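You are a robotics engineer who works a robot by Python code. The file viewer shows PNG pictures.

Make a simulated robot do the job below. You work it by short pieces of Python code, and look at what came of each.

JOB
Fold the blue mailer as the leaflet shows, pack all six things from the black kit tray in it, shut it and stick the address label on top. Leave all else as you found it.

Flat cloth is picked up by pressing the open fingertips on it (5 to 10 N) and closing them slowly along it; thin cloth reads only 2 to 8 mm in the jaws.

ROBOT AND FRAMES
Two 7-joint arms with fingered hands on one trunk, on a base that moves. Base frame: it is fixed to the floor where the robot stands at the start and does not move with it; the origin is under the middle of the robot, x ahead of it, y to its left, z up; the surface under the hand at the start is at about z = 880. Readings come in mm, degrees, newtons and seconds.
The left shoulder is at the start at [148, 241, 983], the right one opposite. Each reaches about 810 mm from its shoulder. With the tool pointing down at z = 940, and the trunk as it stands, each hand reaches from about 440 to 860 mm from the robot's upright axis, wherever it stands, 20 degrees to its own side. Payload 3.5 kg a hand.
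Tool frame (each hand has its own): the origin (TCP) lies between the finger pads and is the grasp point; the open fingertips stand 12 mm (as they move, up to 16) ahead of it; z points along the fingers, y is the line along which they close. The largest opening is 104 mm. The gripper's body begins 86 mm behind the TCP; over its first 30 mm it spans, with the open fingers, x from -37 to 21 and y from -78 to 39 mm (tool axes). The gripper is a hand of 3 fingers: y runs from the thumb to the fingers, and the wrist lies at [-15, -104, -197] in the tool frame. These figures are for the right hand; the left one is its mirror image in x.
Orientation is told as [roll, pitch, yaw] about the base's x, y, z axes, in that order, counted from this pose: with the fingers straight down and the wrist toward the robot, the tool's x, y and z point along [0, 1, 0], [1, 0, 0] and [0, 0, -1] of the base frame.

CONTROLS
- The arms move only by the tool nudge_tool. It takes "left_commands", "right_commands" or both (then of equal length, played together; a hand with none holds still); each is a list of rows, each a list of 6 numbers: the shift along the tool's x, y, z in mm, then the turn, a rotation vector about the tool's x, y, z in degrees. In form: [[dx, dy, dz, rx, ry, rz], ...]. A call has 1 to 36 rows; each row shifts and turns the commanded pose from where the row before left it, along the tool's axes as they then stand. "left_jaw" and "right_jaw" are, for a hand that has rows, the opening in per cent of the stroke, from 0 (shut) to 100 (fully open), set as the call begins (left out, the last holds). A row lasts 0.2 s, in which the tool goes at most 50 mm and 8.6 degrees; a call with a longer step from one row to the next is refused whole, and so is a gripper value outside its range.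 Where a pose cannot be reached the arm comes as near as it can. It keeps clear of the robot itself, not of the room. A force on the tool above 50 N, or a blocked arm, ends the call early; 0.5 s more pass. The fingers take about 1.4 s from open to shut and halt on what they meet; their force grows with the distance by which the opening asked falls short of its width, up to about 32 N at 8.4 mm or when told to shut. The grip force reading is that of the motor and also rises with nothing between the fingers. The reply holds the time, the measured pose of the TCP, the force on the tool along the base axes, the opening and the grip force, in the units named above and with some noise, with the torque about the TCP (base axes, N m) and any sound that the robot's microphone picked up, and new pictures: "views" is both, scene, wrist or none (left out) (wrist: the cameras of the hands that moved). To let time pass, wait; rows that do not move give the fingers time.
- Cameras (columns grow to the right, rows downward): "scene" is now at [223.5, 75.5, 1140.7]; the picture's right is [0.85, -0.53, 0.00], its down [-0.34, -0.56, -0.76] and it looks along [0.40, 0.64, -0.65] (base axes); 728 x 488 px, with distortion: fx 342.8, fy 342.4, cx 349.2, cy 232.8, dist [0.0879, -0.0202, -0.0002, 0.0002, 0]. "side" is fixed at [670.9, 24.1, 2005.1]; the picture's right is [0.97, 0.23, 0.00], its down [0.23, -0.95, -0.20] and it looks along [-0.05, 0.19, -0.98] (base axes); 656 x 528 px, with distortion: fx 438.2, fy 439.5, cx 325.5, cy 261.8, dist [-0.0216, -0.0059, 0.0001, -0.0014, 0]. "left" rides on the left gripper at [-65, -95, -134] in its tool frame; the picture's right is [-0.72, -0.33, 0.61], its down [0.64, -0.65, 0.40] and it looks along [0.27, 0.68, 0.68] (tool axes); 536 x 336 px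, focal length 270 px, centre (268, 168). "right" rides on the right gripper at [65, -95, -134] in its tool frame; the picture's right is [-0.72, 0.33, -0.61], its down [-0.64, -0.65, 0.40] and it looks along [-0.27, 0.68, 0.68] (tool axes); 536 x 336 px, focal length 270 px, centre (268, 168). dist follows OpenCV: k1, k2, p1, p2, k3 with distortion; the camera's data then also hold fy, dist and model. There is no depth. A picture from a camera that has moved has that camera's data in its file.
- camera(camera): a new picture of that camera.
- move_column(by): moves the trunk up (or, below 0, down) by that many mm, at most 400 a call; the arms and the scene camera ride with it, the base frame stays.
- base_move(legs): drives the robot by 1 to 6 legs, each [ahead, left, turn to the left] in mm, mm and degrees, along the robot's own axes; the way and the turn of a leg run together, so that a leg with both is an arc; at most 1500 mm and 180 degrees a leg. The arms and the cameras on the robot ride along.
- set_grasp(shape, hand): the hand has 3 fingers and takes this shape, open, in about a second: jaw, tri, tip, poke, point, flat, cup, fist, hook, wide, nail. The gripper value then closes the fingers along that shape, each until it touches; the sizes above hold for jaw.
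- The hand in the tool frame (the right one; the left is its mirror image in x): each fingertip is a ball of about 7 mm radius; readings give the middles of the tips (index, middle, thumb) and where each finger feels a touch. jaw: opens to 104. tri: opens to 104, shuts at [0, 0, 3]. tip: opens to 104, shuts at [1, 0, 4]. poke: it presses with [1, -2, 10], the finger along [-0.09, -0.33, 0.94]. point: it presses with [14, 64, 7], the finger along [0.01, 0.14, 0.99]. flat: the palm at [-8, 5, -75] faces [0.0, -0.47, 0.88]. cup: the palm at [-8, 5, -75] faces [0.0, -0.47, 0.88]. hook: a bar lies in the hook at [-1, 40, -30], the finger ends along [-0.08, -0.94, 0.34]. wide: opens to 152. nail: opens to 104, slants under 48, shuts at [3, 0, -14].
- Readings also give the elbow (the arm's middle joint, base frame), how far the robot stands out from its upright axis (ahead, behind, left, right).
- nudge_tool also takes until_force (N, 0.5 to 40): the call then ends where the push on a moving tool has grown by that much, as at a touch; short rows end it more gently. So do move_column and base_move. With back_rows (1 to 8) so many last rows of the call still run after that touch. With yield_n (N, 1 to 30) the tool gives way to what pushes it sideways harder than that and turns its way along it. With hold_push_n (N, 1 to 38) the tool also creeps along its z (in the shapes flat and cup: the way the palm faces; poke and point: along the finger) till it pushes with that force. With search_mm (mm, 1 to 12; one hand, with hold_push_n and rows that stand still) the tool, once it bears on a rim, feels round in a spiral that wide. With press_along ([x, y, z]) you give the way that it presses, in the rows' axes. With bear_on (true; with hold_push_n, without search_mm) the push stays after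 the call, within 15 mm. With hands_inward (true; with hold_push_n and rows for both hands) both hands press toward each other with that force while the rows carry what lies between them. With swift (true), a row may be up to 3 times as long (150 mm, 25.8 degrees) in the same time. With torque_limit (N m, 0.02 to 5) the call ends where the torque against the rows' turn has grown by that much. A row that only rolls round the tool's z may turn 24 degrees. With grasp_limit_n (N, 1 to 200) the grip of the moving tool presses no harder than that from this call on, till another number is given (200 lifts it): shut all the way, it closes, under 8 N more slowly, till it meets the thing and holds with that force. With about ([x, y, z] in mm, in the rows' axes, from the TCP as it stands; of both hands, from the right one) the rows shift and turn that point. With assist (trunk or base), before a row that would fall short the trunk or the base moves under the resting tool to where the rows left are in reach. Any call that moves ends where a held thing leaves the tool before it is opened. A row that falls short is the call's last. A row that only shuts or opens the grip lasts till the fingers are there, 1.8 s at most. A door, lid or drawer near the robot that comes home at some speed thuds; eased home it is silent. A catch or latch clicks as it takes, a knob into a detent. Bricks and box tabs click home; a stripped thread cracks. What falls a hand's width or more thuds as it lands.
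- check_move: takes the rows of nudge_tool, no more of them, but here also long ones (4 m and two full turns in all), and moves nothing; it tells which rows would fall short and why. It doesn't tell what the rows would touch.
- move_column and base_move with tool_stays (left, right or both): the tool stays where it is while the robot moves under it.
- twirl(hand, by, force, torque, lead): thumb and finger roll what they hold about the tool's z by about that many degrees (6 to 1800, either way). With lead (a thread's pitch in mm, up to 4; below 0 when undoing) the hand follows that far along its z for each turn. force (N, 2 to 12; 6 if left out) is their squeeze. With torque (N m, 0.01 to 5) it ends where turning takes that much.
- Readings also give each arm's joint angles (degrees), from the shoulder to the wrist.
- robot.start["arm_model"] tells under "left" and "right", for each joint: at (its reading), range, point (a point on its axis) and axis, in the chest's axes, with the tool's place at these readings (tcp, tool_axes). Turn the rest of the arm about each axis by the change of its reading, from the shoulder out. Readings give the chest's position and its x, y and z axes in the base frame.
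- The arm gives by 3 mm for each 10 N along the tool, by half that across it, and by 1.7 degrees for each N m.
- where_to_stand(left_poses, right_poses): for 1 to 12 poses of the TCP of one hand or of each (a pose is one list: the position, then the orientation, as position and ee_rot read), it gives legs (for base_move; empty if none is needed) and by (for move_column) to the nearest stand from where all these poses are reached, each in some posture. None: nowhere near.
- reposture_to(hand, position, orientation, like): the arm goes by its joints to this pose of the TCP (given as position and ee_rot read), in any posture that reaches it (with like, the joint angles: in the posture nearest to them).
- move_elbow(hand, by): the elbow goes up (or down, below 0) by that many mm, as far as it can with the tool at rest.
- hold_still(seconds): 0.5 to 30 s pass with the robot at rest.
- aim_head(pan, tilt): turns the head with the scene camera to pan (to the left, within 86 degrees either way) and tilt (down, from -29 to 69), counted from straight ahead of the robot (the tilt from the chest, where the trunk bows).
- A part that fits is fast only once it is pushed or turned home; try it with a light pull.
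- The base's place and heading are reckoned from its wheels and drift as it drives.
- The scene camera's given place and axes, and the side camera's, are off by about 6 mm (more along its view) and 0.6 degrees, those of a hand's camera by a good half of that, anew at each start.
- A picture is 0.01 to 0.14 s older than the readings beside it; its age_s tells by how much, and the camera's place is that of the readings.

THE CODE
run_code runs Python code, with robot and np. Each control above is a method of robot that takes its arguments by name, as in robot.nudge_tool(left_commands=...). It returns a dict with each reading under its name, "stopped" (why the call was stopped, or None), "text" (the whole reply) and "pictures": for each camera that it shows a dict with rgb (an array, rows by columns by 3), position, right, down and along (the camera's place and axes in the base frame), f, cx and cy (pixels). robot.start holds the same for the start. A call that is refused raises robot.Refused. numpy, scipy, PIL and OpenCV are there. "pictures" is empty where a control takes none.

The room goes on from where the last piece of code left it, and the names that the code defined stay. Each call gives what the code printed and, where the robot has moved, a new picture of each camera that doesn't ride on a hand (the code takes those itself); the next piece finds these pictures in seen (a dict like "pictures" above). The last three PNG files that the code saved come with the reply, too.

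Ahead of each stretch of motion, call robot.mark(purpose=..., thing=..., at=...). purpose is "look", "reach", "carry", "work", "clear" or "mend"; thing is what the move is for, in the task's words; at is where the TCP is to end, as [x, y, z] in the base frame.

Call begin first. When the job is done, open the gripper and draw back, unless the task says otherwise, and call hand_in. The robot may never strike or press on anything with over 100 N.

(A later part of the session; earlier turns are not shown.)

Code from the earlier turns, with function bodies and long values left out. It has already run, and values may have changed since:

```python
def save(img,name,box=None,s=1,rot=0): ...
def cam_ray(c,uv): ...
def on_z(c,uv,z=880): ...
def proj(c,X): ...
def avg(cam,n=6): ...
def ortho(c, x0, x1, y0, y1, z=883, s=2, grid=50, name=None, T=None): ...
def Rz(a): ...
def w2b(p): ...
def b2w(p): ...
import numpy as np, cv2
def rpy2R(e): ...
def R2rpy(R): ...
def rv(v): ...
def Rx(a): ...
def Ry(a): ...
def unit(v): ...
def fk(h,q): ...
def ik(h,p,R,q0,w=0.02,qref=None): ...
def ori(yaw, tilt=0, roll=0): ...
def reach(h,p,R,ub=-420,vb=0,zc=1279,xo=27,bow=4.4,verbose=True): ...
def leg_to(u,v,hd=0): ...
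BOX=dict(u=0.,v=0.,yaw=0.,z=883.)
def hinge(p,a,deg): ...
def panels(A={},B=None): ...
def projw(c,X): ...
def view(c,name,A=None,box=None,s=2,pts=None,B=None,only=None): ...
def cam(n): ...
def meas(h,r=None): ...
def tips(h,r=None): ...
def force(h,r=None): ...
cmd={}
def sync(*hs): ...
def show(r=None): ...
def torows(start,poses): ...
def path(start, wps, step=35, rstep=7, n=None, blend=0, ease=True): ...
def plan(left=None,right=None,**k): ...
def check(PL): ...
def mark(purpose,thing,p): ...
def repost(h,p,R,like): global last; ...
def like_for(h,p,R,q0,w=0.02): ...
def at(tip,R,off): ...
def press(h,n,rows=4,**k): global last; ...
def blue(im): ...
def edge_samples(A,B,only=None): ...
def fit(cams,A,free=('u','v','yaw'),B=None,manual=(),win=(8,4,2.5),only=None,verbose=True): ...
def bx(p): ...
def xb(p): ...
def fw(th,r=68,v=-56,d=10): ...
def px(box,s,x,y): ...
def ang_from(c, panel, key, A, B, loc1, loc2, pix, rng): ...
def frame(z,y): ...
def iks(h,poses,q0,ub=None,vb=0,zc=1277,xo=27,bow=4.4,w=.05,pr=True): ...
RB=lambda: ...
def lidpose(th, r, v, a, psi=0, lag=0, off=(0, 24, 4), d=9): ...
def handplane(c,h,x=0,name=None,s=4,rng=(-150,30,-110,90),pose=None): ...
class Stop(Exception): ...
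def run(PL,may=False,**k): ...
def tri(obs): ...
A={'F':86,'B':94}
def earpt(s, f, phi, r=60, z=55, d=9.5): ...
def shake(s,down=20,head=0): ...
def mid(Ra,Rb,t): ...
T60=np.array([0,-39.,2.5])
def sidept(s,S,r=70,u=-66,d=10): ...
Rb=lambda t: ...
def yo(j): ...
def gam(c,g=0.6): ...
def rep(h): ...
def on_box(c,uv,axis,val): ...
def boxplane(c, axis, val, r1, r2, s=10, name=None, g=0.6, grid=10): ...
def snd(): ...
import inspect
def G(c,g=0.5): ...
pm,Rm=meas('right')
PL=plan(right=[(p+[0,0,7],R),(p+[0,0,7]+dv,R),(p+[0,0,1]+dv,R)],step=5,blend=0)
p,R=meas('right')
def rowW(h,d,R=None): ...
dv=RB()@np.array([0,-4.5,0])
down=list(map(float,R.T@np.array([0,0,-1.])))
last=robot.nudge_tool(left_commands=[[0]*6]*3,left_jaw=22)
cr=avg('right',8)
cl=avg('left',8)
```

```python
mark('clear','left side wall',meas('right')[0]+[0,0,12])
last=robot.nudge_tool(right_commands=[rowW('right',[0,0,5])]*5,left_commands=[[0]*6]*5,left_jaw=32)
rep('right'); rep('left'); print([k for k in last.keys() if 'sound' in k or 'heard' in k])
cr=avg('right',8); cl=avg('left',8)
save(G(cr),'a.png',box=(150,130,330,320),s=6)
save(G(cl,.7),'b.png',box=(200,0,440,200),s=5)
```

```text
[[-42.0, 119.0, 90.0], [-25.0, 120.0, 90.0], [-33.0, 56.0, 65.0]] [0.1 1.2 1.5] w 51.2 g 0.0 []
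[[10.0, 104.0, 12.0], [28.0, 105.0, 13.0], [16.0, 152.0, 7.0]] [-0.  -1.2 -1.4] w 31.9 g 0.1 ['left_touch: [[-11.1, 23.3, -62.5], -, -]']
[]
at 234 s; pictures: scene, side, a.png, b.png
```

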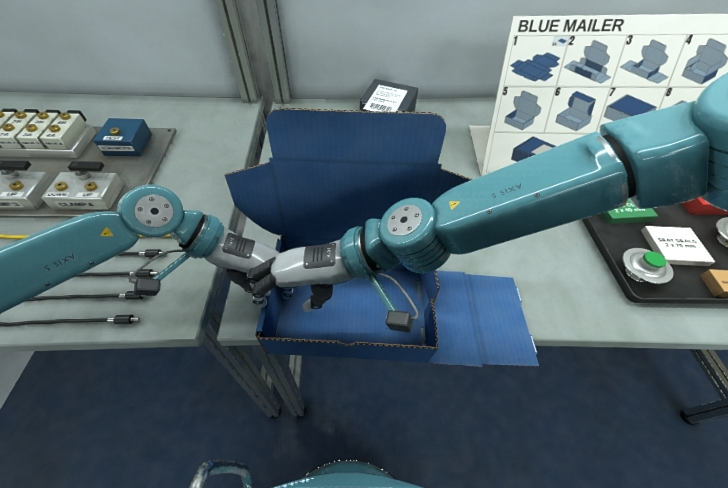

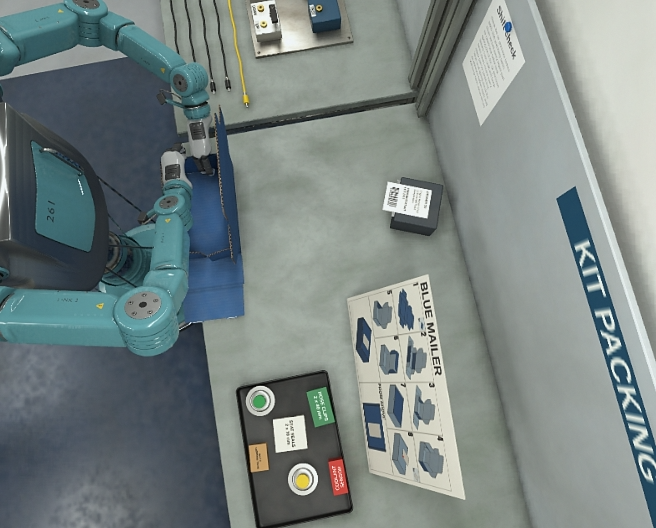

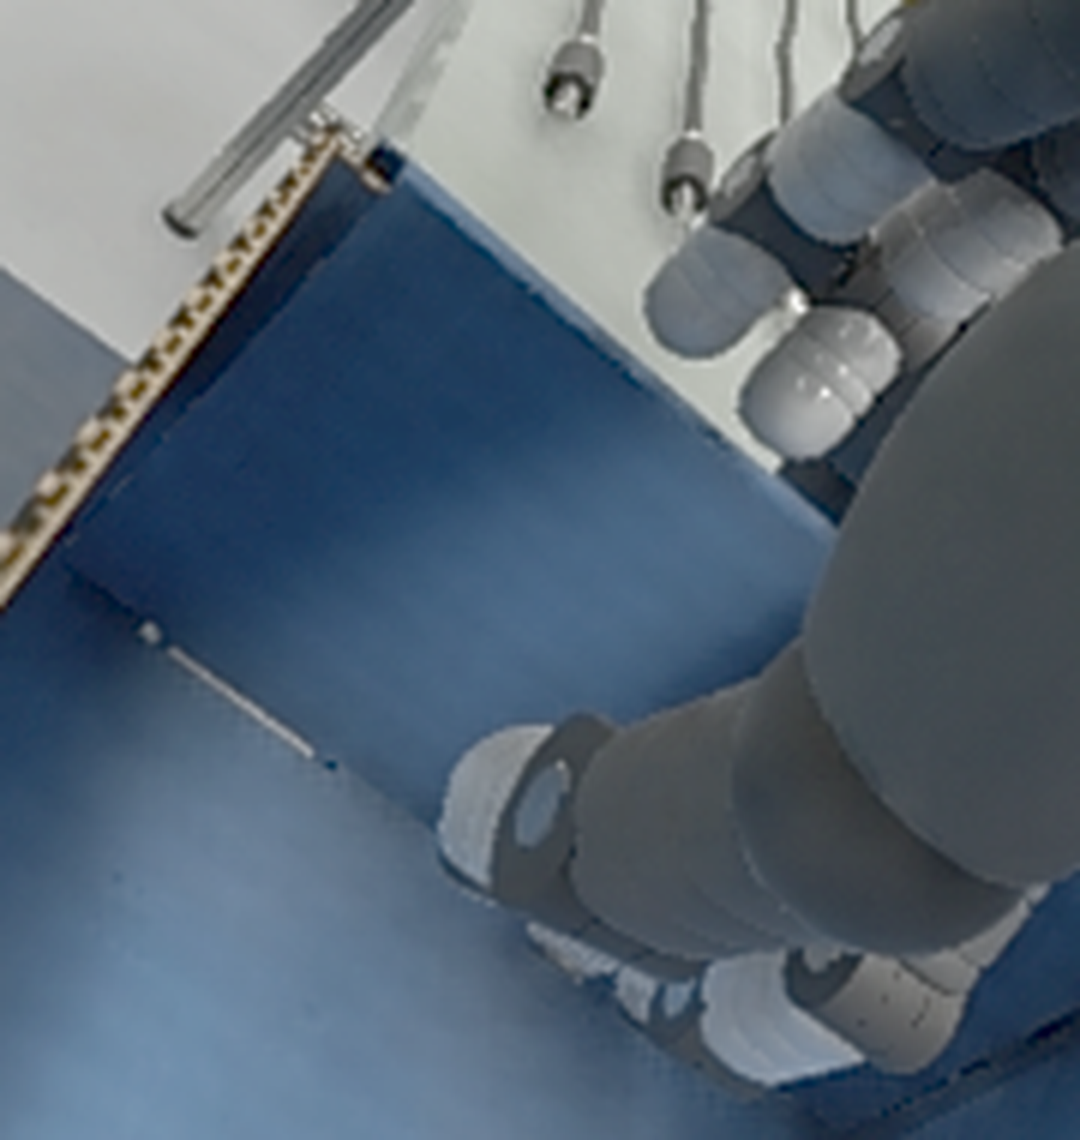

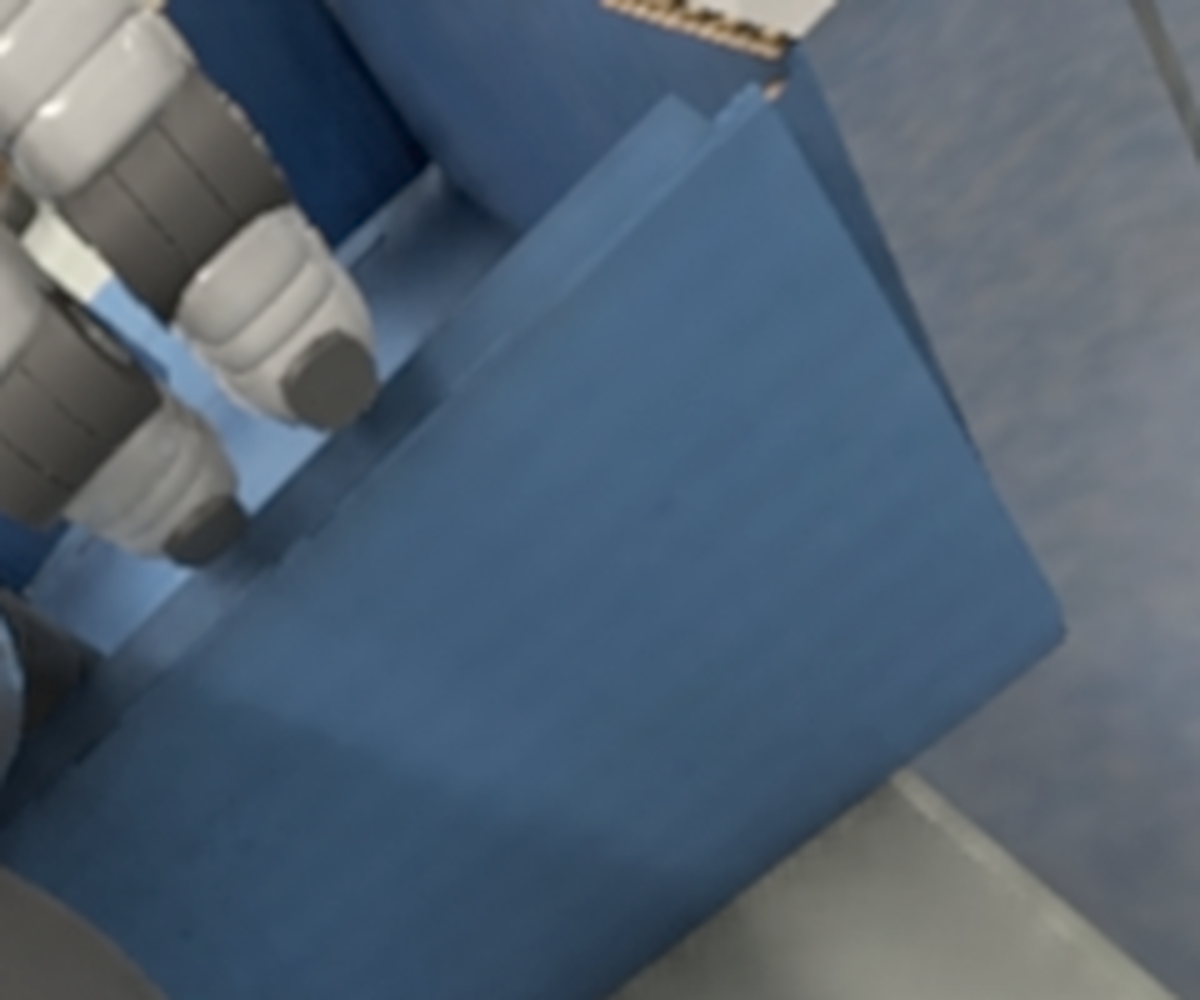

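```python
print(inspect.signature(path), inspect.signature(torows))
sync('left','right')
cs=avg('scene',6); cd=avg('side',6)
A.update(F=89,B=88)
B0=dict(BOX); B0['v']-=4
r=fit([cs,cd],A,free=('u','v','yaw','F','B','eFR','eBR'),B=B0)
print(r)
```

```text
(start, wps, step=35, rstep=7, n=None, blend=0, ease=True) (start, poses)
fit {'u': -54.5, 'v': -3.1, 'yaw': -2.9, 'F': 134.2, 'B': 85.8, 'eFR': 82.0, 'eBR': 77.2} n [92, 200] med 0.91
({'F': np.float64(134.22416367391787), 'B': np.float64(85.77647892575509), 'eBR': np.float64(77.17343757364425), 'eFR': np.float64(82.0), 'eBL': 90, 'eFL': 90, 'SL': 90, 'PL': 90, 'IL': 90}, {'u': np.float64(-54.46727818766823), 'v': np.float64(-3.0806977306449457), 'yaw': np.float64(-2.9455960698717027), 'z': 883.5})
at 234 s; pictures: none, as the robot has not moved
```

```python
A2,B2=fit([cs,cd],A,free=('u','v','yaw','B'),B=B0)
view(cs,'a.png',A2,box=(200,90,560,400),s=3,B=B2)
BOX.update({k:float(B2[k]) for k in ('u','v','yaw')})
pl,Rl=cmd['left']; pr,Rr=cmd['right']
print(np.round(xb(pl)),np.round(xb(pr)))
ql=last['left_joint angles']; qr=last['right_joint angles']
RE=RB()@ori(-4,15)
iks('right',[(bx([-30,60,110]),RB()@ori(80,22)),(bx([-20,-20,115]),RB()@ori(55,20)),(bx([-10,-100,115]),RB()@ori(25,18)),(bx([0,-165,100]),RE),(bx([0,-160,66]),RE),(bx([0,-90,66]),RE)],qr)
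iks('left',[(bx([15,125,100]),RB()@ori(-90,8)),(bx([0,55,100]),RB()@ori(-90,0)),(bx([-3,55,12]),RB()@ori(-90,0))],ql)
```

```text
fit {'u': -54.5, 'v': -3.0, 'yaw': -3.0, 'B': 85.7} n [91, 201] med 0.95
[ 15. 133.  13.] [-36.  94.  81.]
[  99   25 -125  119   -7  -17   93] 0.0 elbow [-106 -350 1284] wrist [-105 -111 1137]
[  99   37 -128  136   -3  -45   96] 0.0 elbow [-133 -405 1284] wrist [-165 -162 1148]
[  94   41 -126  142    3  -73  104] 17.5 elbow [-147 -424 1261] wrist [-195 -173 1148]
[  86   40 -119  142   13 -101  118] 11.7 elbow [-145 -415 1229] wrist [-206 -156 1143]
[  82   39 -123  140    6  -99  120] 0.0 elbow [-148 -413 1211] wrist [-215 -159 1113]
[  79   24 -116  133   13 -106  121] 0.0 elbow [-117 -342 1189] wrist [-212  -90 1113]
[ 54  48 -59 106 -82  64 130] 0.0 elbow [-212  445 1147] wrist [ -11  251 1164]
[ 60  36 -66 110 -98  68 150] 0.0 elbow [-171  394 1140] wrist [ -31  155 1181]
[  52   34  -70  102 -103   60  142] 0.0 elbow [-191  387 1106] wrist [ -34  156 1093]
at 234 s; pictures: a.png
```

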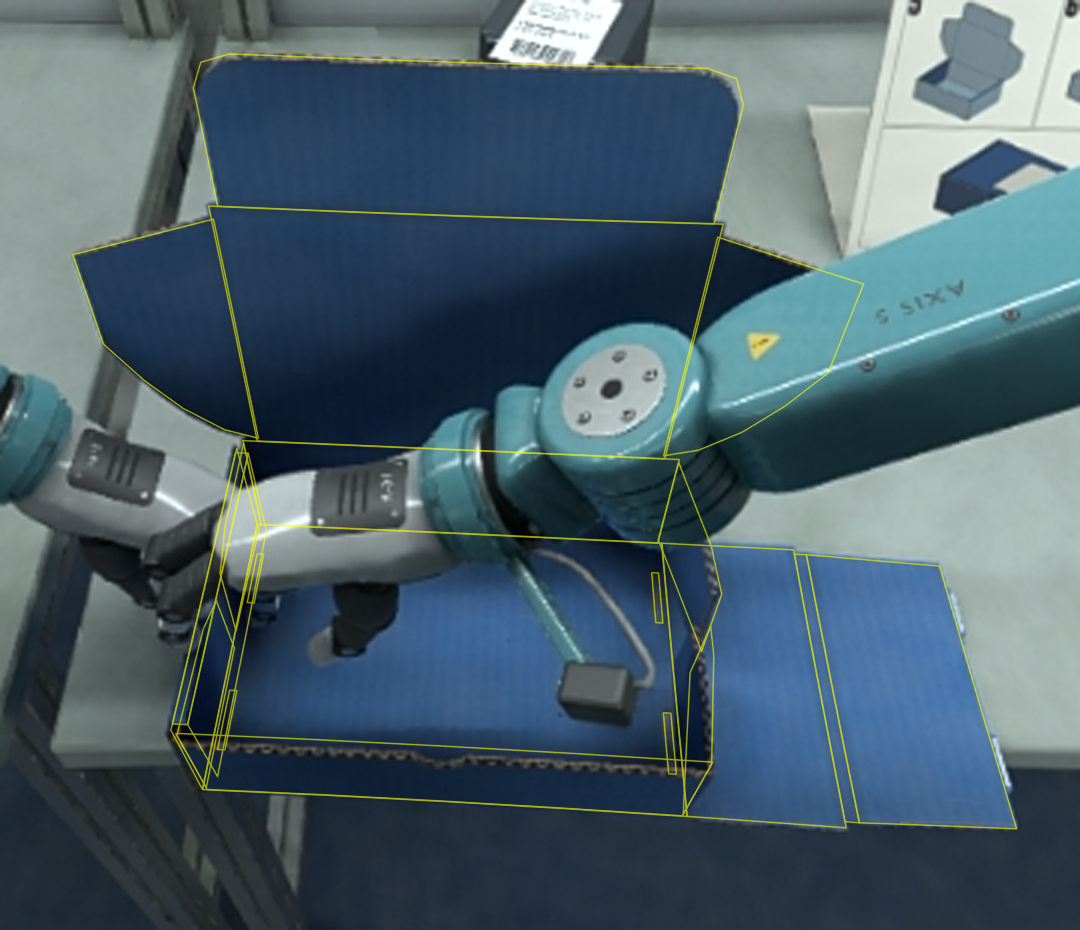

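```python
BOX.update(u=-55.5,v=-4.0,yaw=-3.0)
A.update(F=86,B=86,eFR=84,eBR=78)
RS=shake(-1,25); print(np.round(RS,2)); print(np.round(RB(),2))
Rs=RS if abs((RB().T@RS)[1,1])<.01 else RB()@RS
print(np.round(RB().T@Rs,2))
R1=mid(Rr,Rs,.25);R2=mid(Rr,Rs,.55);R3=mid(Rr,Rs,.85)
wr=[(bx([-33,75,102]),Rr),(bx([-28,-20,118]),R1),(bx([-15,-130,122]),R2),(bx([-4,-185,95]),R3),(bx([0,-170,52]),Rs)]
qq=iks('right',wr+[(bx([0,-97,52]),Rs),(bx([0,-170,55]),Rs),(bx([-90,-210,70]),mid(Rs,RB()@ori(38,50),.6)),(bx([-112,-216,15])+[0,20,30],RB()@ori(38,50))],qr)
print(T60 if 'T60' in globals() else None, globals().get('ROLL'))
```

```text
[[ 0.02  1.    0.05]
 [ 0.42 -0.05  0.91]
 [ 0.91  0.   -0.42]]
[[ 1.    0.05  0.  ]
 [-0.05  1.    0.  ]
 [ 0.    0.    1.  ]]
[[-0.    1.   -0.  ]
 [ 0.42 -0.    0.91]
 [ 0.91  0.   -0.42]]
[  97   22 -123  111  -10   -2   92] 0.0 elbow [-100 -334 1278] wrist [ -73  -98 1130]
[  88   49 -116  120   -7    2   93] 0.0 elbow [-174 -452 1240] wrist [ -93 -214 1116]
[  73   72 -105  121    9   13   91] 0.1 elbow [-281 -521 1227] wrist [-124 -334 1091]
[ 54  78 -95 117  44  17  76] 0.2 elbow [-323 -532 1219] wrist [-161 -380 1049]
[ 41  72 -89 114  77  18  50] 0.3 elbow [-316 -521 1182] wrist [-178 -354 1005]
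[  51   61 -101  118  115   24   13] 0.2 elbow [-269 -494 1160] wrist [-174 -281 1005]
[  57   72 -107  115   84   23   46] 0.2 elbow [-297 -520 1199] wrist [-178 -353 1008]
[  46   84 -115  131   83   46  -12] 0.1 elbow [-360 -540 1228] wrist [-307 -361 1020]
[  35   74 -116  125   77   64  -46] 0.1 elbow [-343 -525 1178] wrist [-349 -332  975]
[  0.  -39.    2.5] [(262, 69, 40), (232, 98, 40), (196, 122, 38), (160, 131, 35), (127, 128, 32), (98, 119, 28), (78, 103, 25), (69, 84, 20)]
at 234 s; pictures: none, as the robot has not moved
```

```python
RL0=RB()@ori(-90,0)
wl=[(bx([15,131,55]),Rl),(bx([12,127,103]),Rl),(bx([2,62,106]),RL0),(bx([-3,50,70]),RL0),(bx([-3,50,17]),RL0)]
PL=plan(left=wl,right=wr,step=30,rstep=7,blend=12)
print(check(PL))
```

```text
check(18 rows): every row is in reach
True
at 234 s; pictures: scene, side
```

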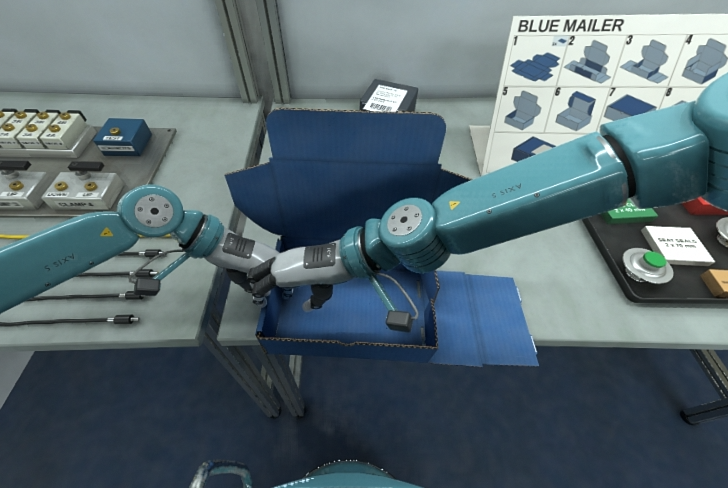

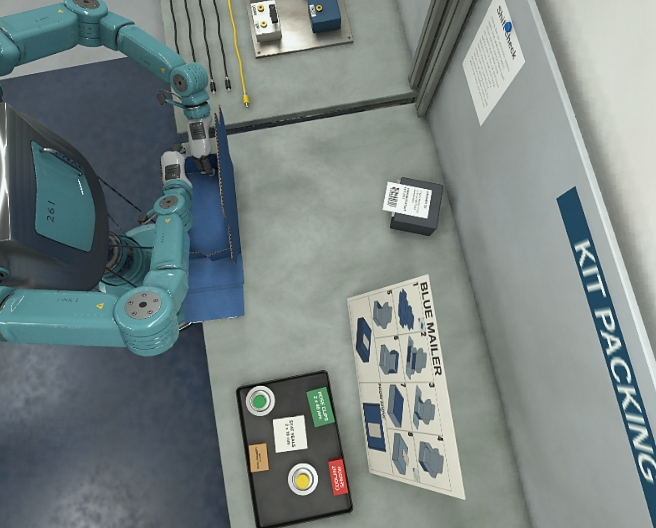

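```python
mark('reach','right ears of the mailer',wr[-1][0])
r=run(PL,lj=52,rj=54,grasp_limit_n=200)
press('left',22)
rep('left'); rep('right')
cs=avg('scene',5); cr=cam('right')
A2,B2=fit([cs],A,free=('u','v','yaw','B'),B=BOX)
view(cs,'a.png',A2,box=(200,190,560,400),s=3,B=B2)
view(cr,'b.png',A2,s=2,B=B2)
```

```text
t 238.0 stopped: None
  l [-56.1  46.7 900.1] rpy [ -0.3   0.2 -93.2] F [ 0.6 -0.5  0.8] w 53.5 g 0.1 q [52, 34, -70, 102, -103, 60, 143] tips [[-64, 13, 895], [-47, 12, 896], [-54, 82, 897]]
  r [ -65.9 -175.8  936.3] rpy [64.8 -0.3 -3.1] F [-0.3 -0.5 -1.2] w 55.2 g 0.0 q [18, 70, -62, 114, 62, 10, 61] tips [[-30, -171, 940], [-31, -179, 925], [-102, -171, 935]]
  > left joints allow a turn about the tool's z of: [350.0, -20.0]
  > right joints allow a turn about the tool's z of: [0.0, -360.0]
t 239.3 stopped: None
  l [-56.5  45.  894.8] rpy [  0.   -0.3 -93.3] F [-2.6  2.1 22.7] w 53.9 g 0.0 q [52, 33, -70, 101, -103, 60, 142] tips [[-64, 12, 891], [-48, 11, 890], [-55, 81, 891]]
  r [ -65.4 -176.1  936. ] rpy [64.8 -0.3 -3.1] F [-0.2  0.8  0.2] w 55.2 g 0.0 q [18, 70, -62, 114, 61, 10, 61] tips [[-29, -172, 940], [-30, -179, 924], [-101, -171, 935]]
  > left_mean force: [-2.03, 1.13, 15.05]
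  > left_still pressing with: 22
  > left_touch: [[-10.2, 35.3, 12.4], [8.9, 32.0, 12.0], [-4.2, -40.7, 9.9]]
  > right_mean force: [0.08, -0.05, 0.02]
  > left joints allow a turn about the tool's z of: [350.0, -50.0]
[[-9.0, 16.0, 8.0], [7.0, 15.0, 7.0], [-4.0, 85.0, 8.0]] [-2.6  2.1 22.7] w 53.9 g 0.0 ['left_touch: [[-10.2, 35.3, 12.4], [8.9, 32.0, 12.0], [-4.2, -40.7, 9.9]]']
[[35.0, -166.0, 56.0], [35.0, -174.0, 41.0], [-37.0, -169.0, 51.0]] [-0.2  0.8  0.2] w 55.2 g 0.0 []
fit {'u': -56.2, 'v': -1.3, 'yaw': -3.5, 'B': 85.5} n [116] med 0.46
at 239 s; pictures: scene, side, a.png, b.png
```

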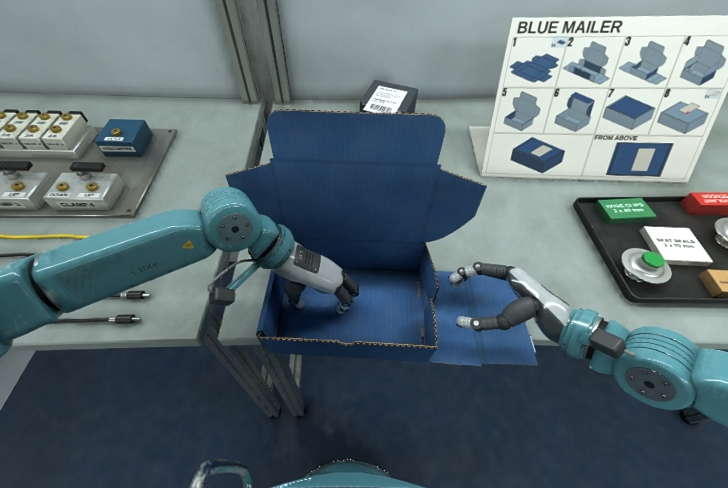

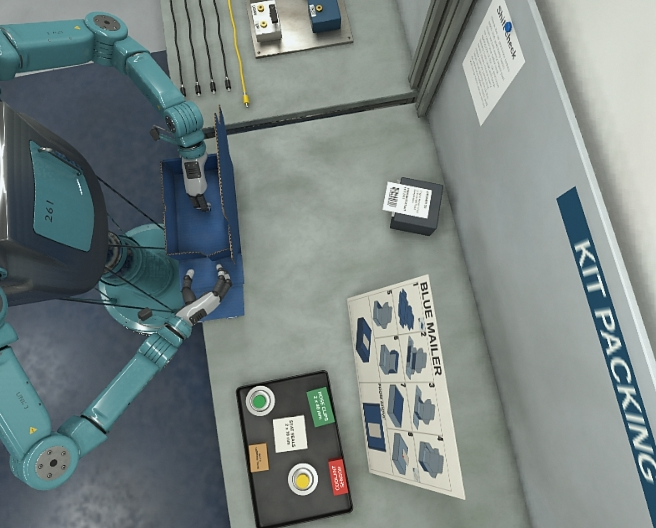

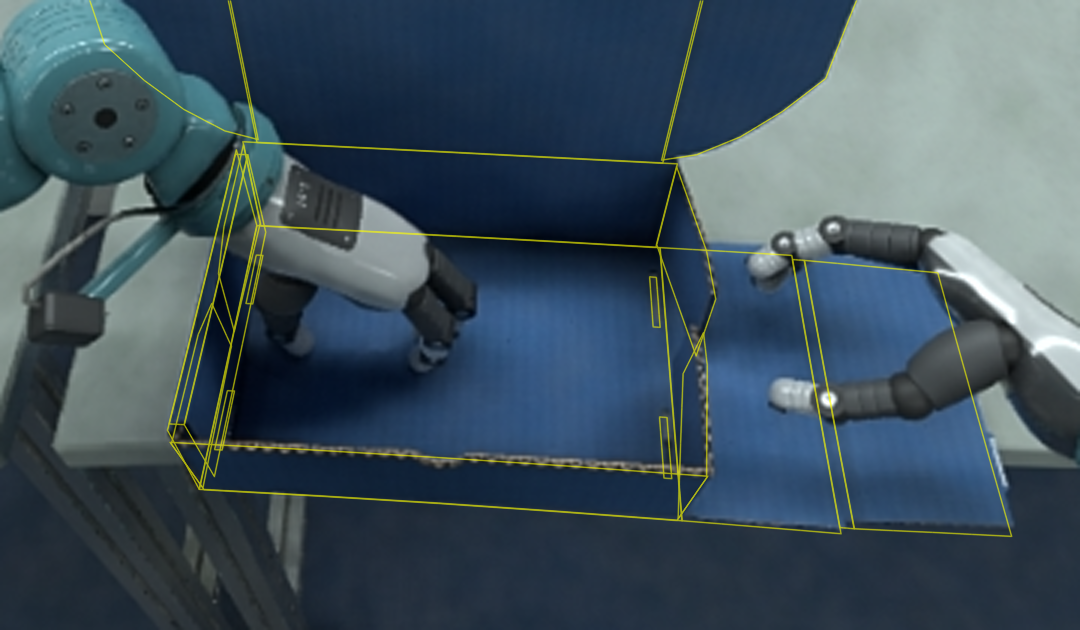

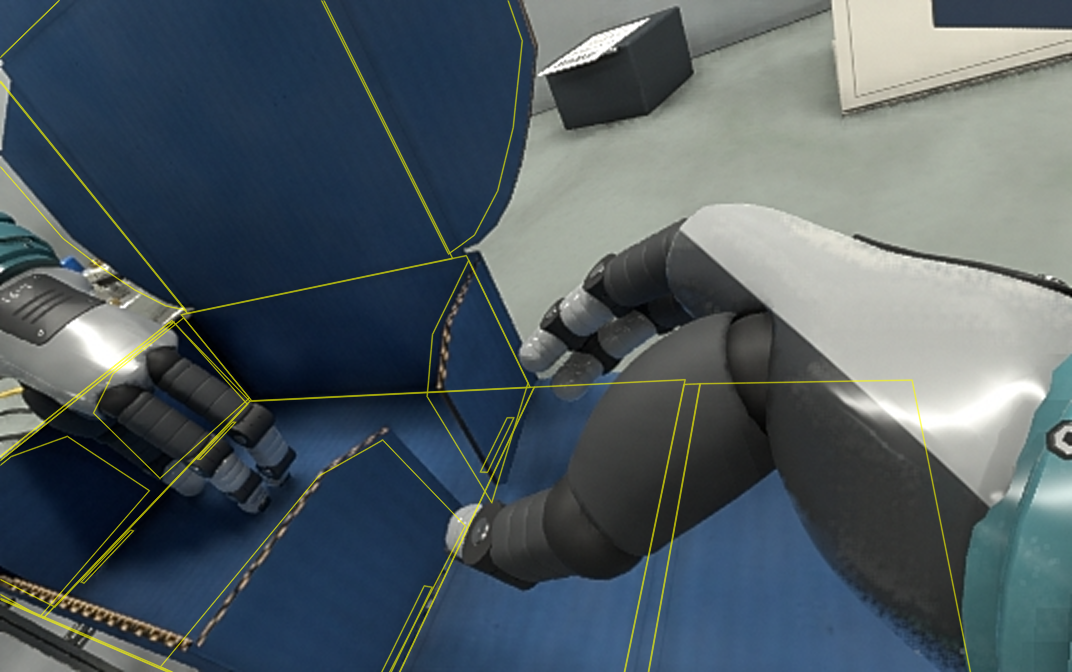

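```python
BOX.update(u=-56.3,v=-3.5,yaw=-3.3)
sync('right'); Rs=shake(-1,25)
mark('work','right ears of the mailer',bx([0,-91,52]))
PL=plan(right=[(bx([0,-140,52]),Rs),(bx([0,-91,52]),Rs)],step=16)
run(PL,quiet=True); rep('right')
c1=cam('scene'); view(c1,'a.png',dict(A,eFR=133,eBR=133),box=(300,220,560,400),s=4,B=dict(BOX,v=BOX['v']+2))
RT=RB()@ori(38,50)
w=[(bx([0,-165,58]),Rs),(at(bx([-85,-215,55]),mid(Rs,RT,.55),T60),mid(Rs,RT,.55)),(at(bx([-112,-216,15]),RT,T60),RT)]
PL=plan(right=w,step=30,rstep=7.5,blend=20)
mark('reach','right side wall',w[-1][0])
if check(PL): run(PL,rj=60)
rep('right')
cs=avg('scene',4); cr=cam('right')
view(cs,'b.png',dict(A,eFR=90,eBR=90),box=(300,220,560,400),s=4,B=dict(BOX,v=BOX['v']+2))
save(G(cr,.7),'c.png',s=2)
```

```text
[[35.0, -84.0, 57.0], [34.0, -92.0, 41.0], [-36.0, -88.0, 53.0]] [-0.2 -0.8 -0.9] w 56.6 g 0.1 ['right_touch: [[9.8, 36.7, 11.8], -, [3.1, -39.7, 12.1]]']
Traceback (most recent call last):
  File "code88", line 9, in <module>
    PL=plan(right=w,step=30,rstep=7.5,blend=20)
ValueError: setting an array element with a sequence. The requested array has an inhomogeneous shape after 2 dimensions. The detected shape was (2, 3) + inhomogeneous part.
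at 241 s; pictures: scene, side, a.png
```

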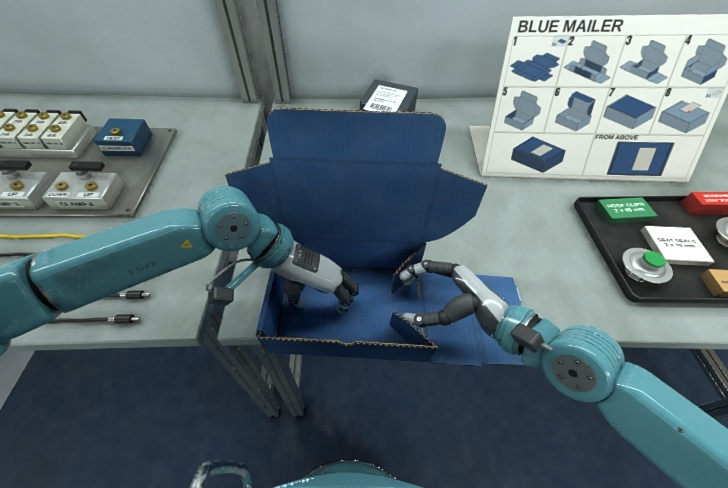

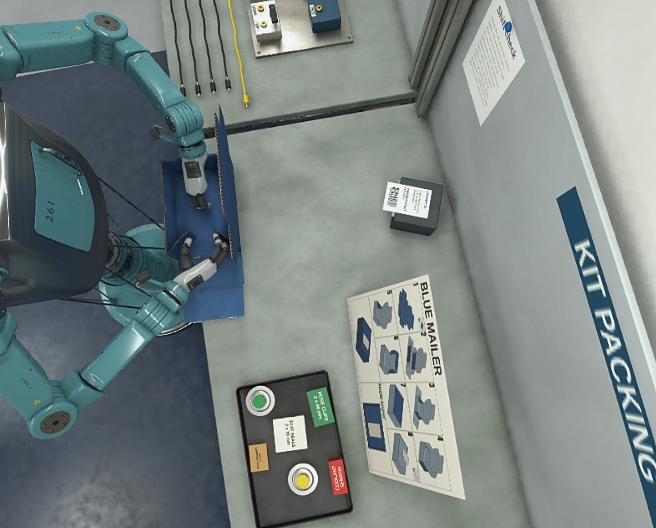

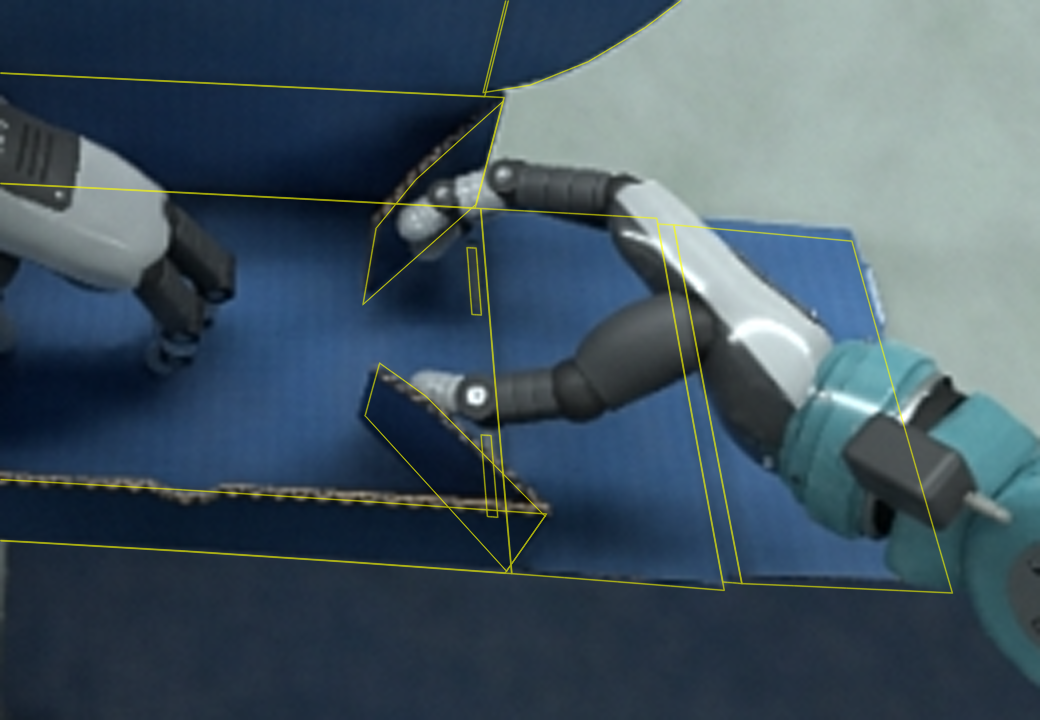

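```python
w=[(bx([0,-165,58]),Rs),at(bx([-85,-215,55]),mid(Rs,RT,.55),T60),at(bx([-112,-216,15]),RT,T60)]
PL=plan(right=w,step=30,rstep=7.5,blend=20)
mark('reach','right side wall',w[-1][0])
if check(PL): run(PL,rj=60)
rep('right')
cs=avg('scene',4); cr=cam('right')
view(cs,'b.png',dict(A,eFR=90,eBR=90),box=(300,220,560,400),s=4,B=dict(BOX,v=BOX['v']+2))
save(G(cr,.7),'c.png',s=2)
```

```text
check(15 rows): every row is in reach
t 245.6 stopped: None
  l [-53.9  44.9 895.2] rpy [  0.1   0.1 -93.2] F [-1.9  1.  20.5] w 53.9 g 0.1 q [52, 33, -70, 101, -104, 60, 142] tips [[-62, 11, 891], [-45, 10, 891], [-52, 79, 892]]
  r [-161.9 -198.7  930.7] rpy [  0.5 -50.1  34.1] F [0.7 0.1 0. ] w 62.5 g 0.0 q [-25, 70, -44, 125, 65, 43, -36] tips [[-143, -179, 958], [-133, -192, 958], [-181, -211, 899]]
  > left_still pressing with: 22
  > left_touch: [[-10.4, 36.8, 12.0], [8.9, 33.0, 12.2], [-4.3, -39.0, 12.3]]
  > right joints allow a turn about the tool's z of: [90.0, -150.0]
[[-76.0, -180.0, 74.0], [-66.0, -193.0, 75.0], [-112.0, -214.0, 16.0]] [0.7 0.1 0. ] w 62.5 g 0.0 []
at 246 s; pictures: scene, side, b.png, c.png
```

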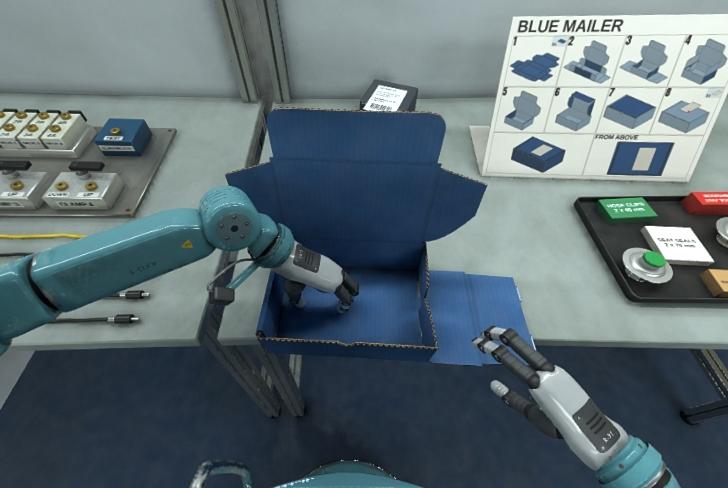

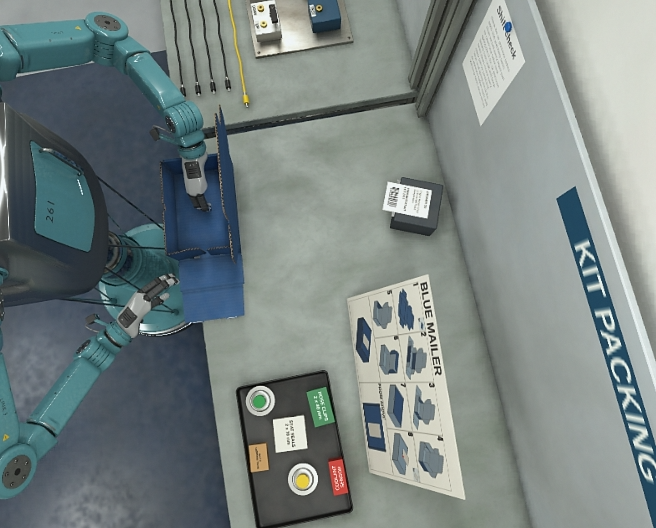

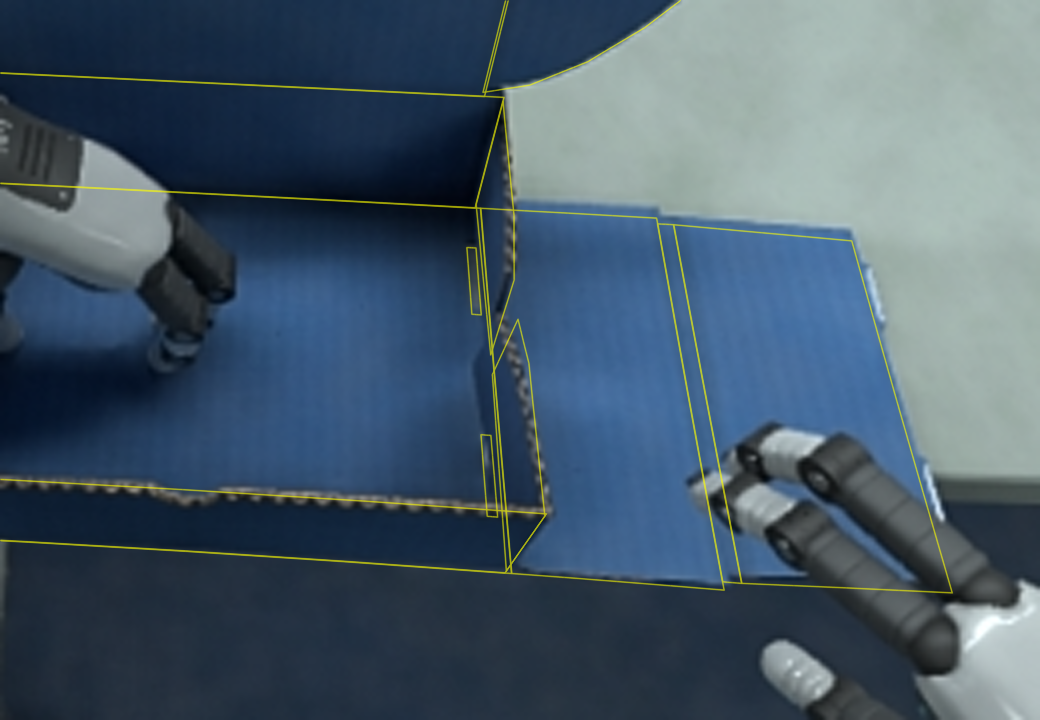

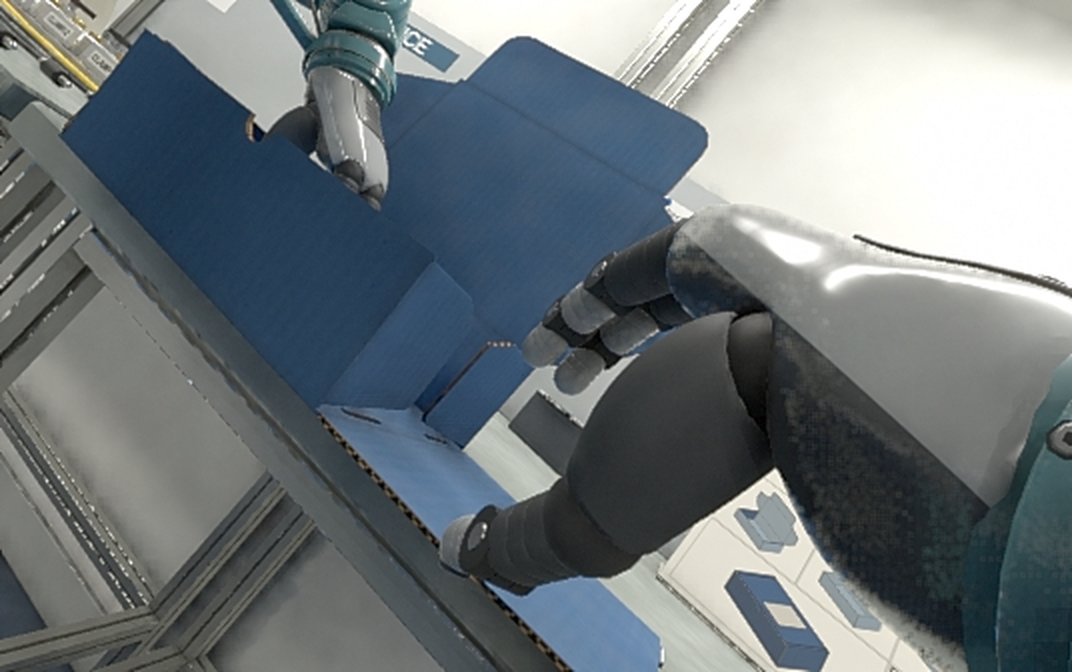

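```python
BOX.update(u=-54.5,v=-3.5,yaw=-3.3)
w=[at(bx(p),RT,T60) for p in [(-104,-211,-16),(-84,-201,-17),(-72,-196,-13)]]+[at(sidept(-1,S),RT,T60) for S in (10,22,34,46,58,70)]
PL=plan(right=w,step=14,rstep=7,blend=4)
mark('work','right side wall',w[-1][0])
if check(PL): run(PL)
rep('right')
cs=avg('scene',4); cr=cam('right')
view(cs,'b.png',dict(A,eFR=90,eBR=90,SR=70),box=(300,170,560,400),s=4,B=dict(BOX,v=BOX['v']+2))
save(G(cr,.7),'c.png',s=2)
```

```text
check(14 rows): every row is in reach
t 248.9 stopped: None
  l [-54.3  44.8 895.7] rpy [  0.2   0.  -93.1] F [-0.   0.1 20.8] w 54.5 g 0.1 q [52, 33, -70, 101, -104, 60, 142] tips [[-63, 12, 892], [-44, 10, 891], [-53, 79, 893]]
  r [-111.6 -142.5  977.2] rpy [  0.4 -50.1  34.1] F [-0.2 -1.  -1.3] w 61.3 g 0.0 q [-22, 57, -32, 134, 90, 22, -63] tips [[-92, -122, 1004], [-83, -136, 1005], [-130, -157, 945]]
  > left_still pressing with: 22
  > left_touch: [[-9.6, 36.0, 11.8], [7.9, 32.5, 12.0], [-4.3, -39.7, 11.3]]
  > right_touch: [-, -, [3.4, -35.0, 3.2]]
  > right joints allow a turn about the tool's z of: [60.0, -60.0]
[[-31.0, -121.0, 121.0], [-20.0, -134.0, 121.0], [-67.0, -157.0, 62.0]] [-0.2 -1.  -1.3] w 61.3 g 0.0 ['right_touch: [-, -, [3.4, -35.0, 3.2]]']
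at 249 s; pictures: scene, side, b.png, c.png
```

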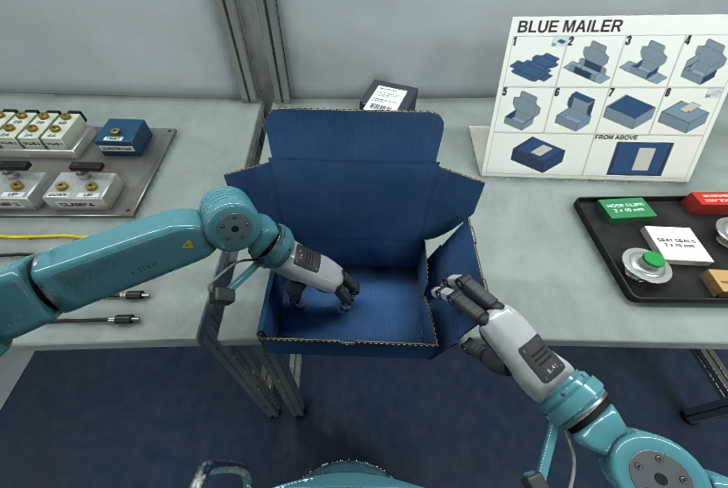

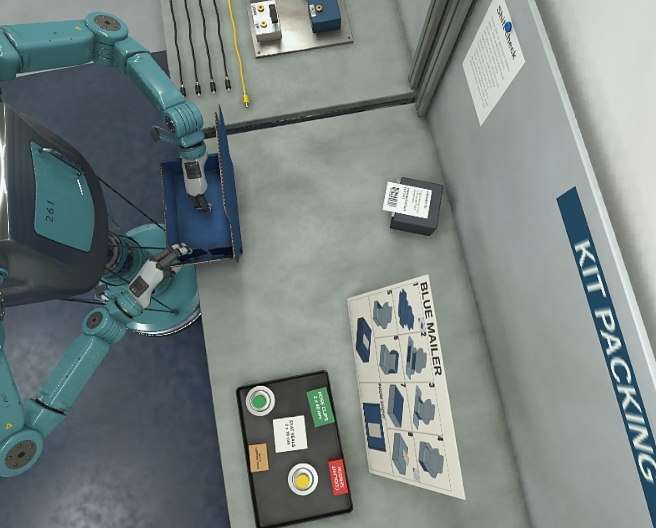

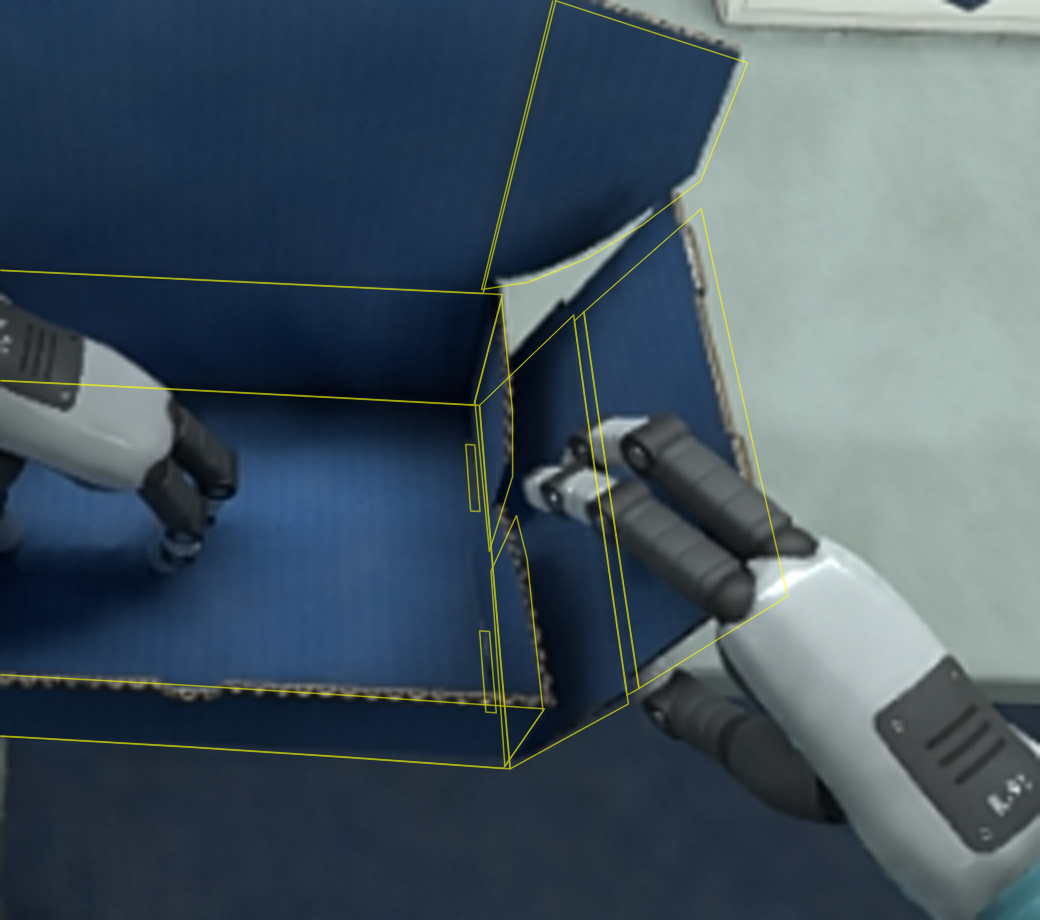

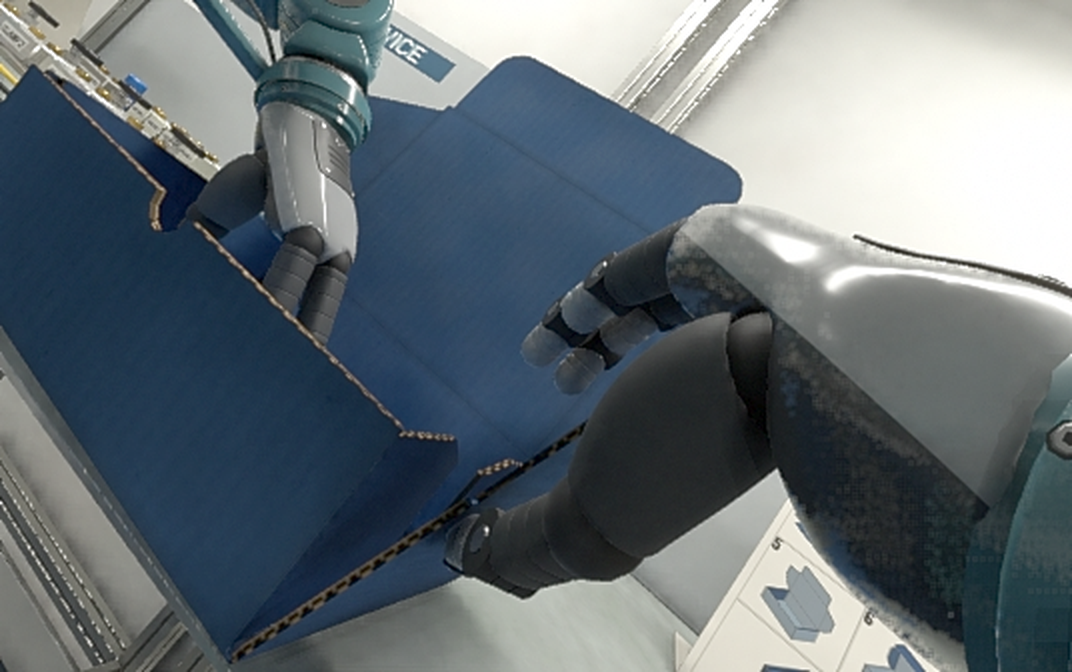

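```python
A2,B2=fit([cs],dict(A,eFR=92,eBR=90,SR=72),free=('u','v','yaw','B','SR'),B=dict(BOX,v=BOX['v']+2))
BOX.update(u=float(B2['u'])-.5,v=float(B2['v'])-2,yaw=float(B2['yaw']))
def Rr_(t): return RB()@ori(90,t)
def FO(j): return np.array([0,yo(j),4.])
print(yo(55))
w=[at(sidept(-1,56,u=-70),RT,T60),at(sidept(-1,44,u=-82,r=75),RT,T60),at(bx([-104,-215,58]),RT,T60),
   at(bx([-52,-255,130]),RB()@ori(55,46),FO(55)),at(bx([-15,-290,112]),RB()@ori(78,42),FO(55)),at(bx([0,-284,68]),Rr_(40),FO(55))]
iks('right',w,last['right_joint angles'])
PL=plan(right=w,step=26,rstep=7,blend=10)
mark('reach','right side wall and inner panel',w[-1][0])
if check(PL): run(PL,rj=55)
rep('right')
cs=avg('scene',4); cr=cam('right')
A2,B2=fit([cs],dict(A,eFR=92,eBR=90,SR=34),free=('u','v','yaw','B','SR'),B=dict(BOX,v=BOX['v']+2))
view(cs,'b.png',A2,box=(300,170,600,400),s=4,B=B2)
save(G(cr,.7),'c.png',s=2)
```

```text
fit {'u': -53.9, 'v': -1.3, 'yaw': -2.6, 'B': 85.5, 'SR': 73.3} n [121] med 0.5
35.625
[-22  61 -33 132  81  25 -52] 0.1 elbow [-439 -500 1127] wrist [-284 -295 1014]
[-24  65 -35 131  75  30 -45] 0.0 elbow [-437 -509 1143] wrist [-297 -308 1007]
[-31  76 -35 133  73  42 -40] 0.0 elbow [-421 -532 1194] wrist [-320 -337 1020]
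[-33 103 -30 120  54  55  -2] 0.1 elbow [-336 -539 1307] wrist [-254 -457 1053]
[-64 121  -2  91  41  75  20] 0.7 elbow [-236 -501 1310] wrist [-129 -527 1052]
[-64 127   0  89  35  69  21] 41.3 elbow [-211 -483 1319] wrist [ -90 -509 1068]
check(13 rows): every row is in reach
t 252.4 stopped: None
  l [-53.9  44.7 895.5] rpy [  0.3  -0.2 -92.9] F [ 0.5 -0.3 22.2] w 54.5 g 0.0 q [52, 33, -70, 101, -104, 60, 142] tips [[-62, 11, 892], [-45, 9, 891], [-52, 79, 892]]
  r [ -69.9 -315.4  930. ] rpy [  0.2 -40.3  87.1] F [0.2 1.8 0.2] w 57.3 g 0.0 q [21, 60, -34, 71, -36, 83, 70] tips [[-74, -285, 949], [-57, -286, 950], [-71, -341, 904]]
  > left_still pressing with: 22
  > left_touch: [[-9.7, 36.1, 11.4], [8.4, 32.8, 12.2], [-4.2, -39.7, 12.4]]
  > right joints allow a turn about the tool's z of: [90.0, -260.0]
[[-7.0, -283.0, 66.0], [10.0, -282.0, 67.0], [-1.0, -338.0, 20.0]] [0.2 1.8 0.2] w 57.3 g 0.0 []
fit {'u': -53.4, 'v': -1.8, 'yaw': -2.5, 'B': 85.7, 'SR': 41.7} n [137] med 0.53
at 252 s; pictures: scene, side, b.png, c.png
```

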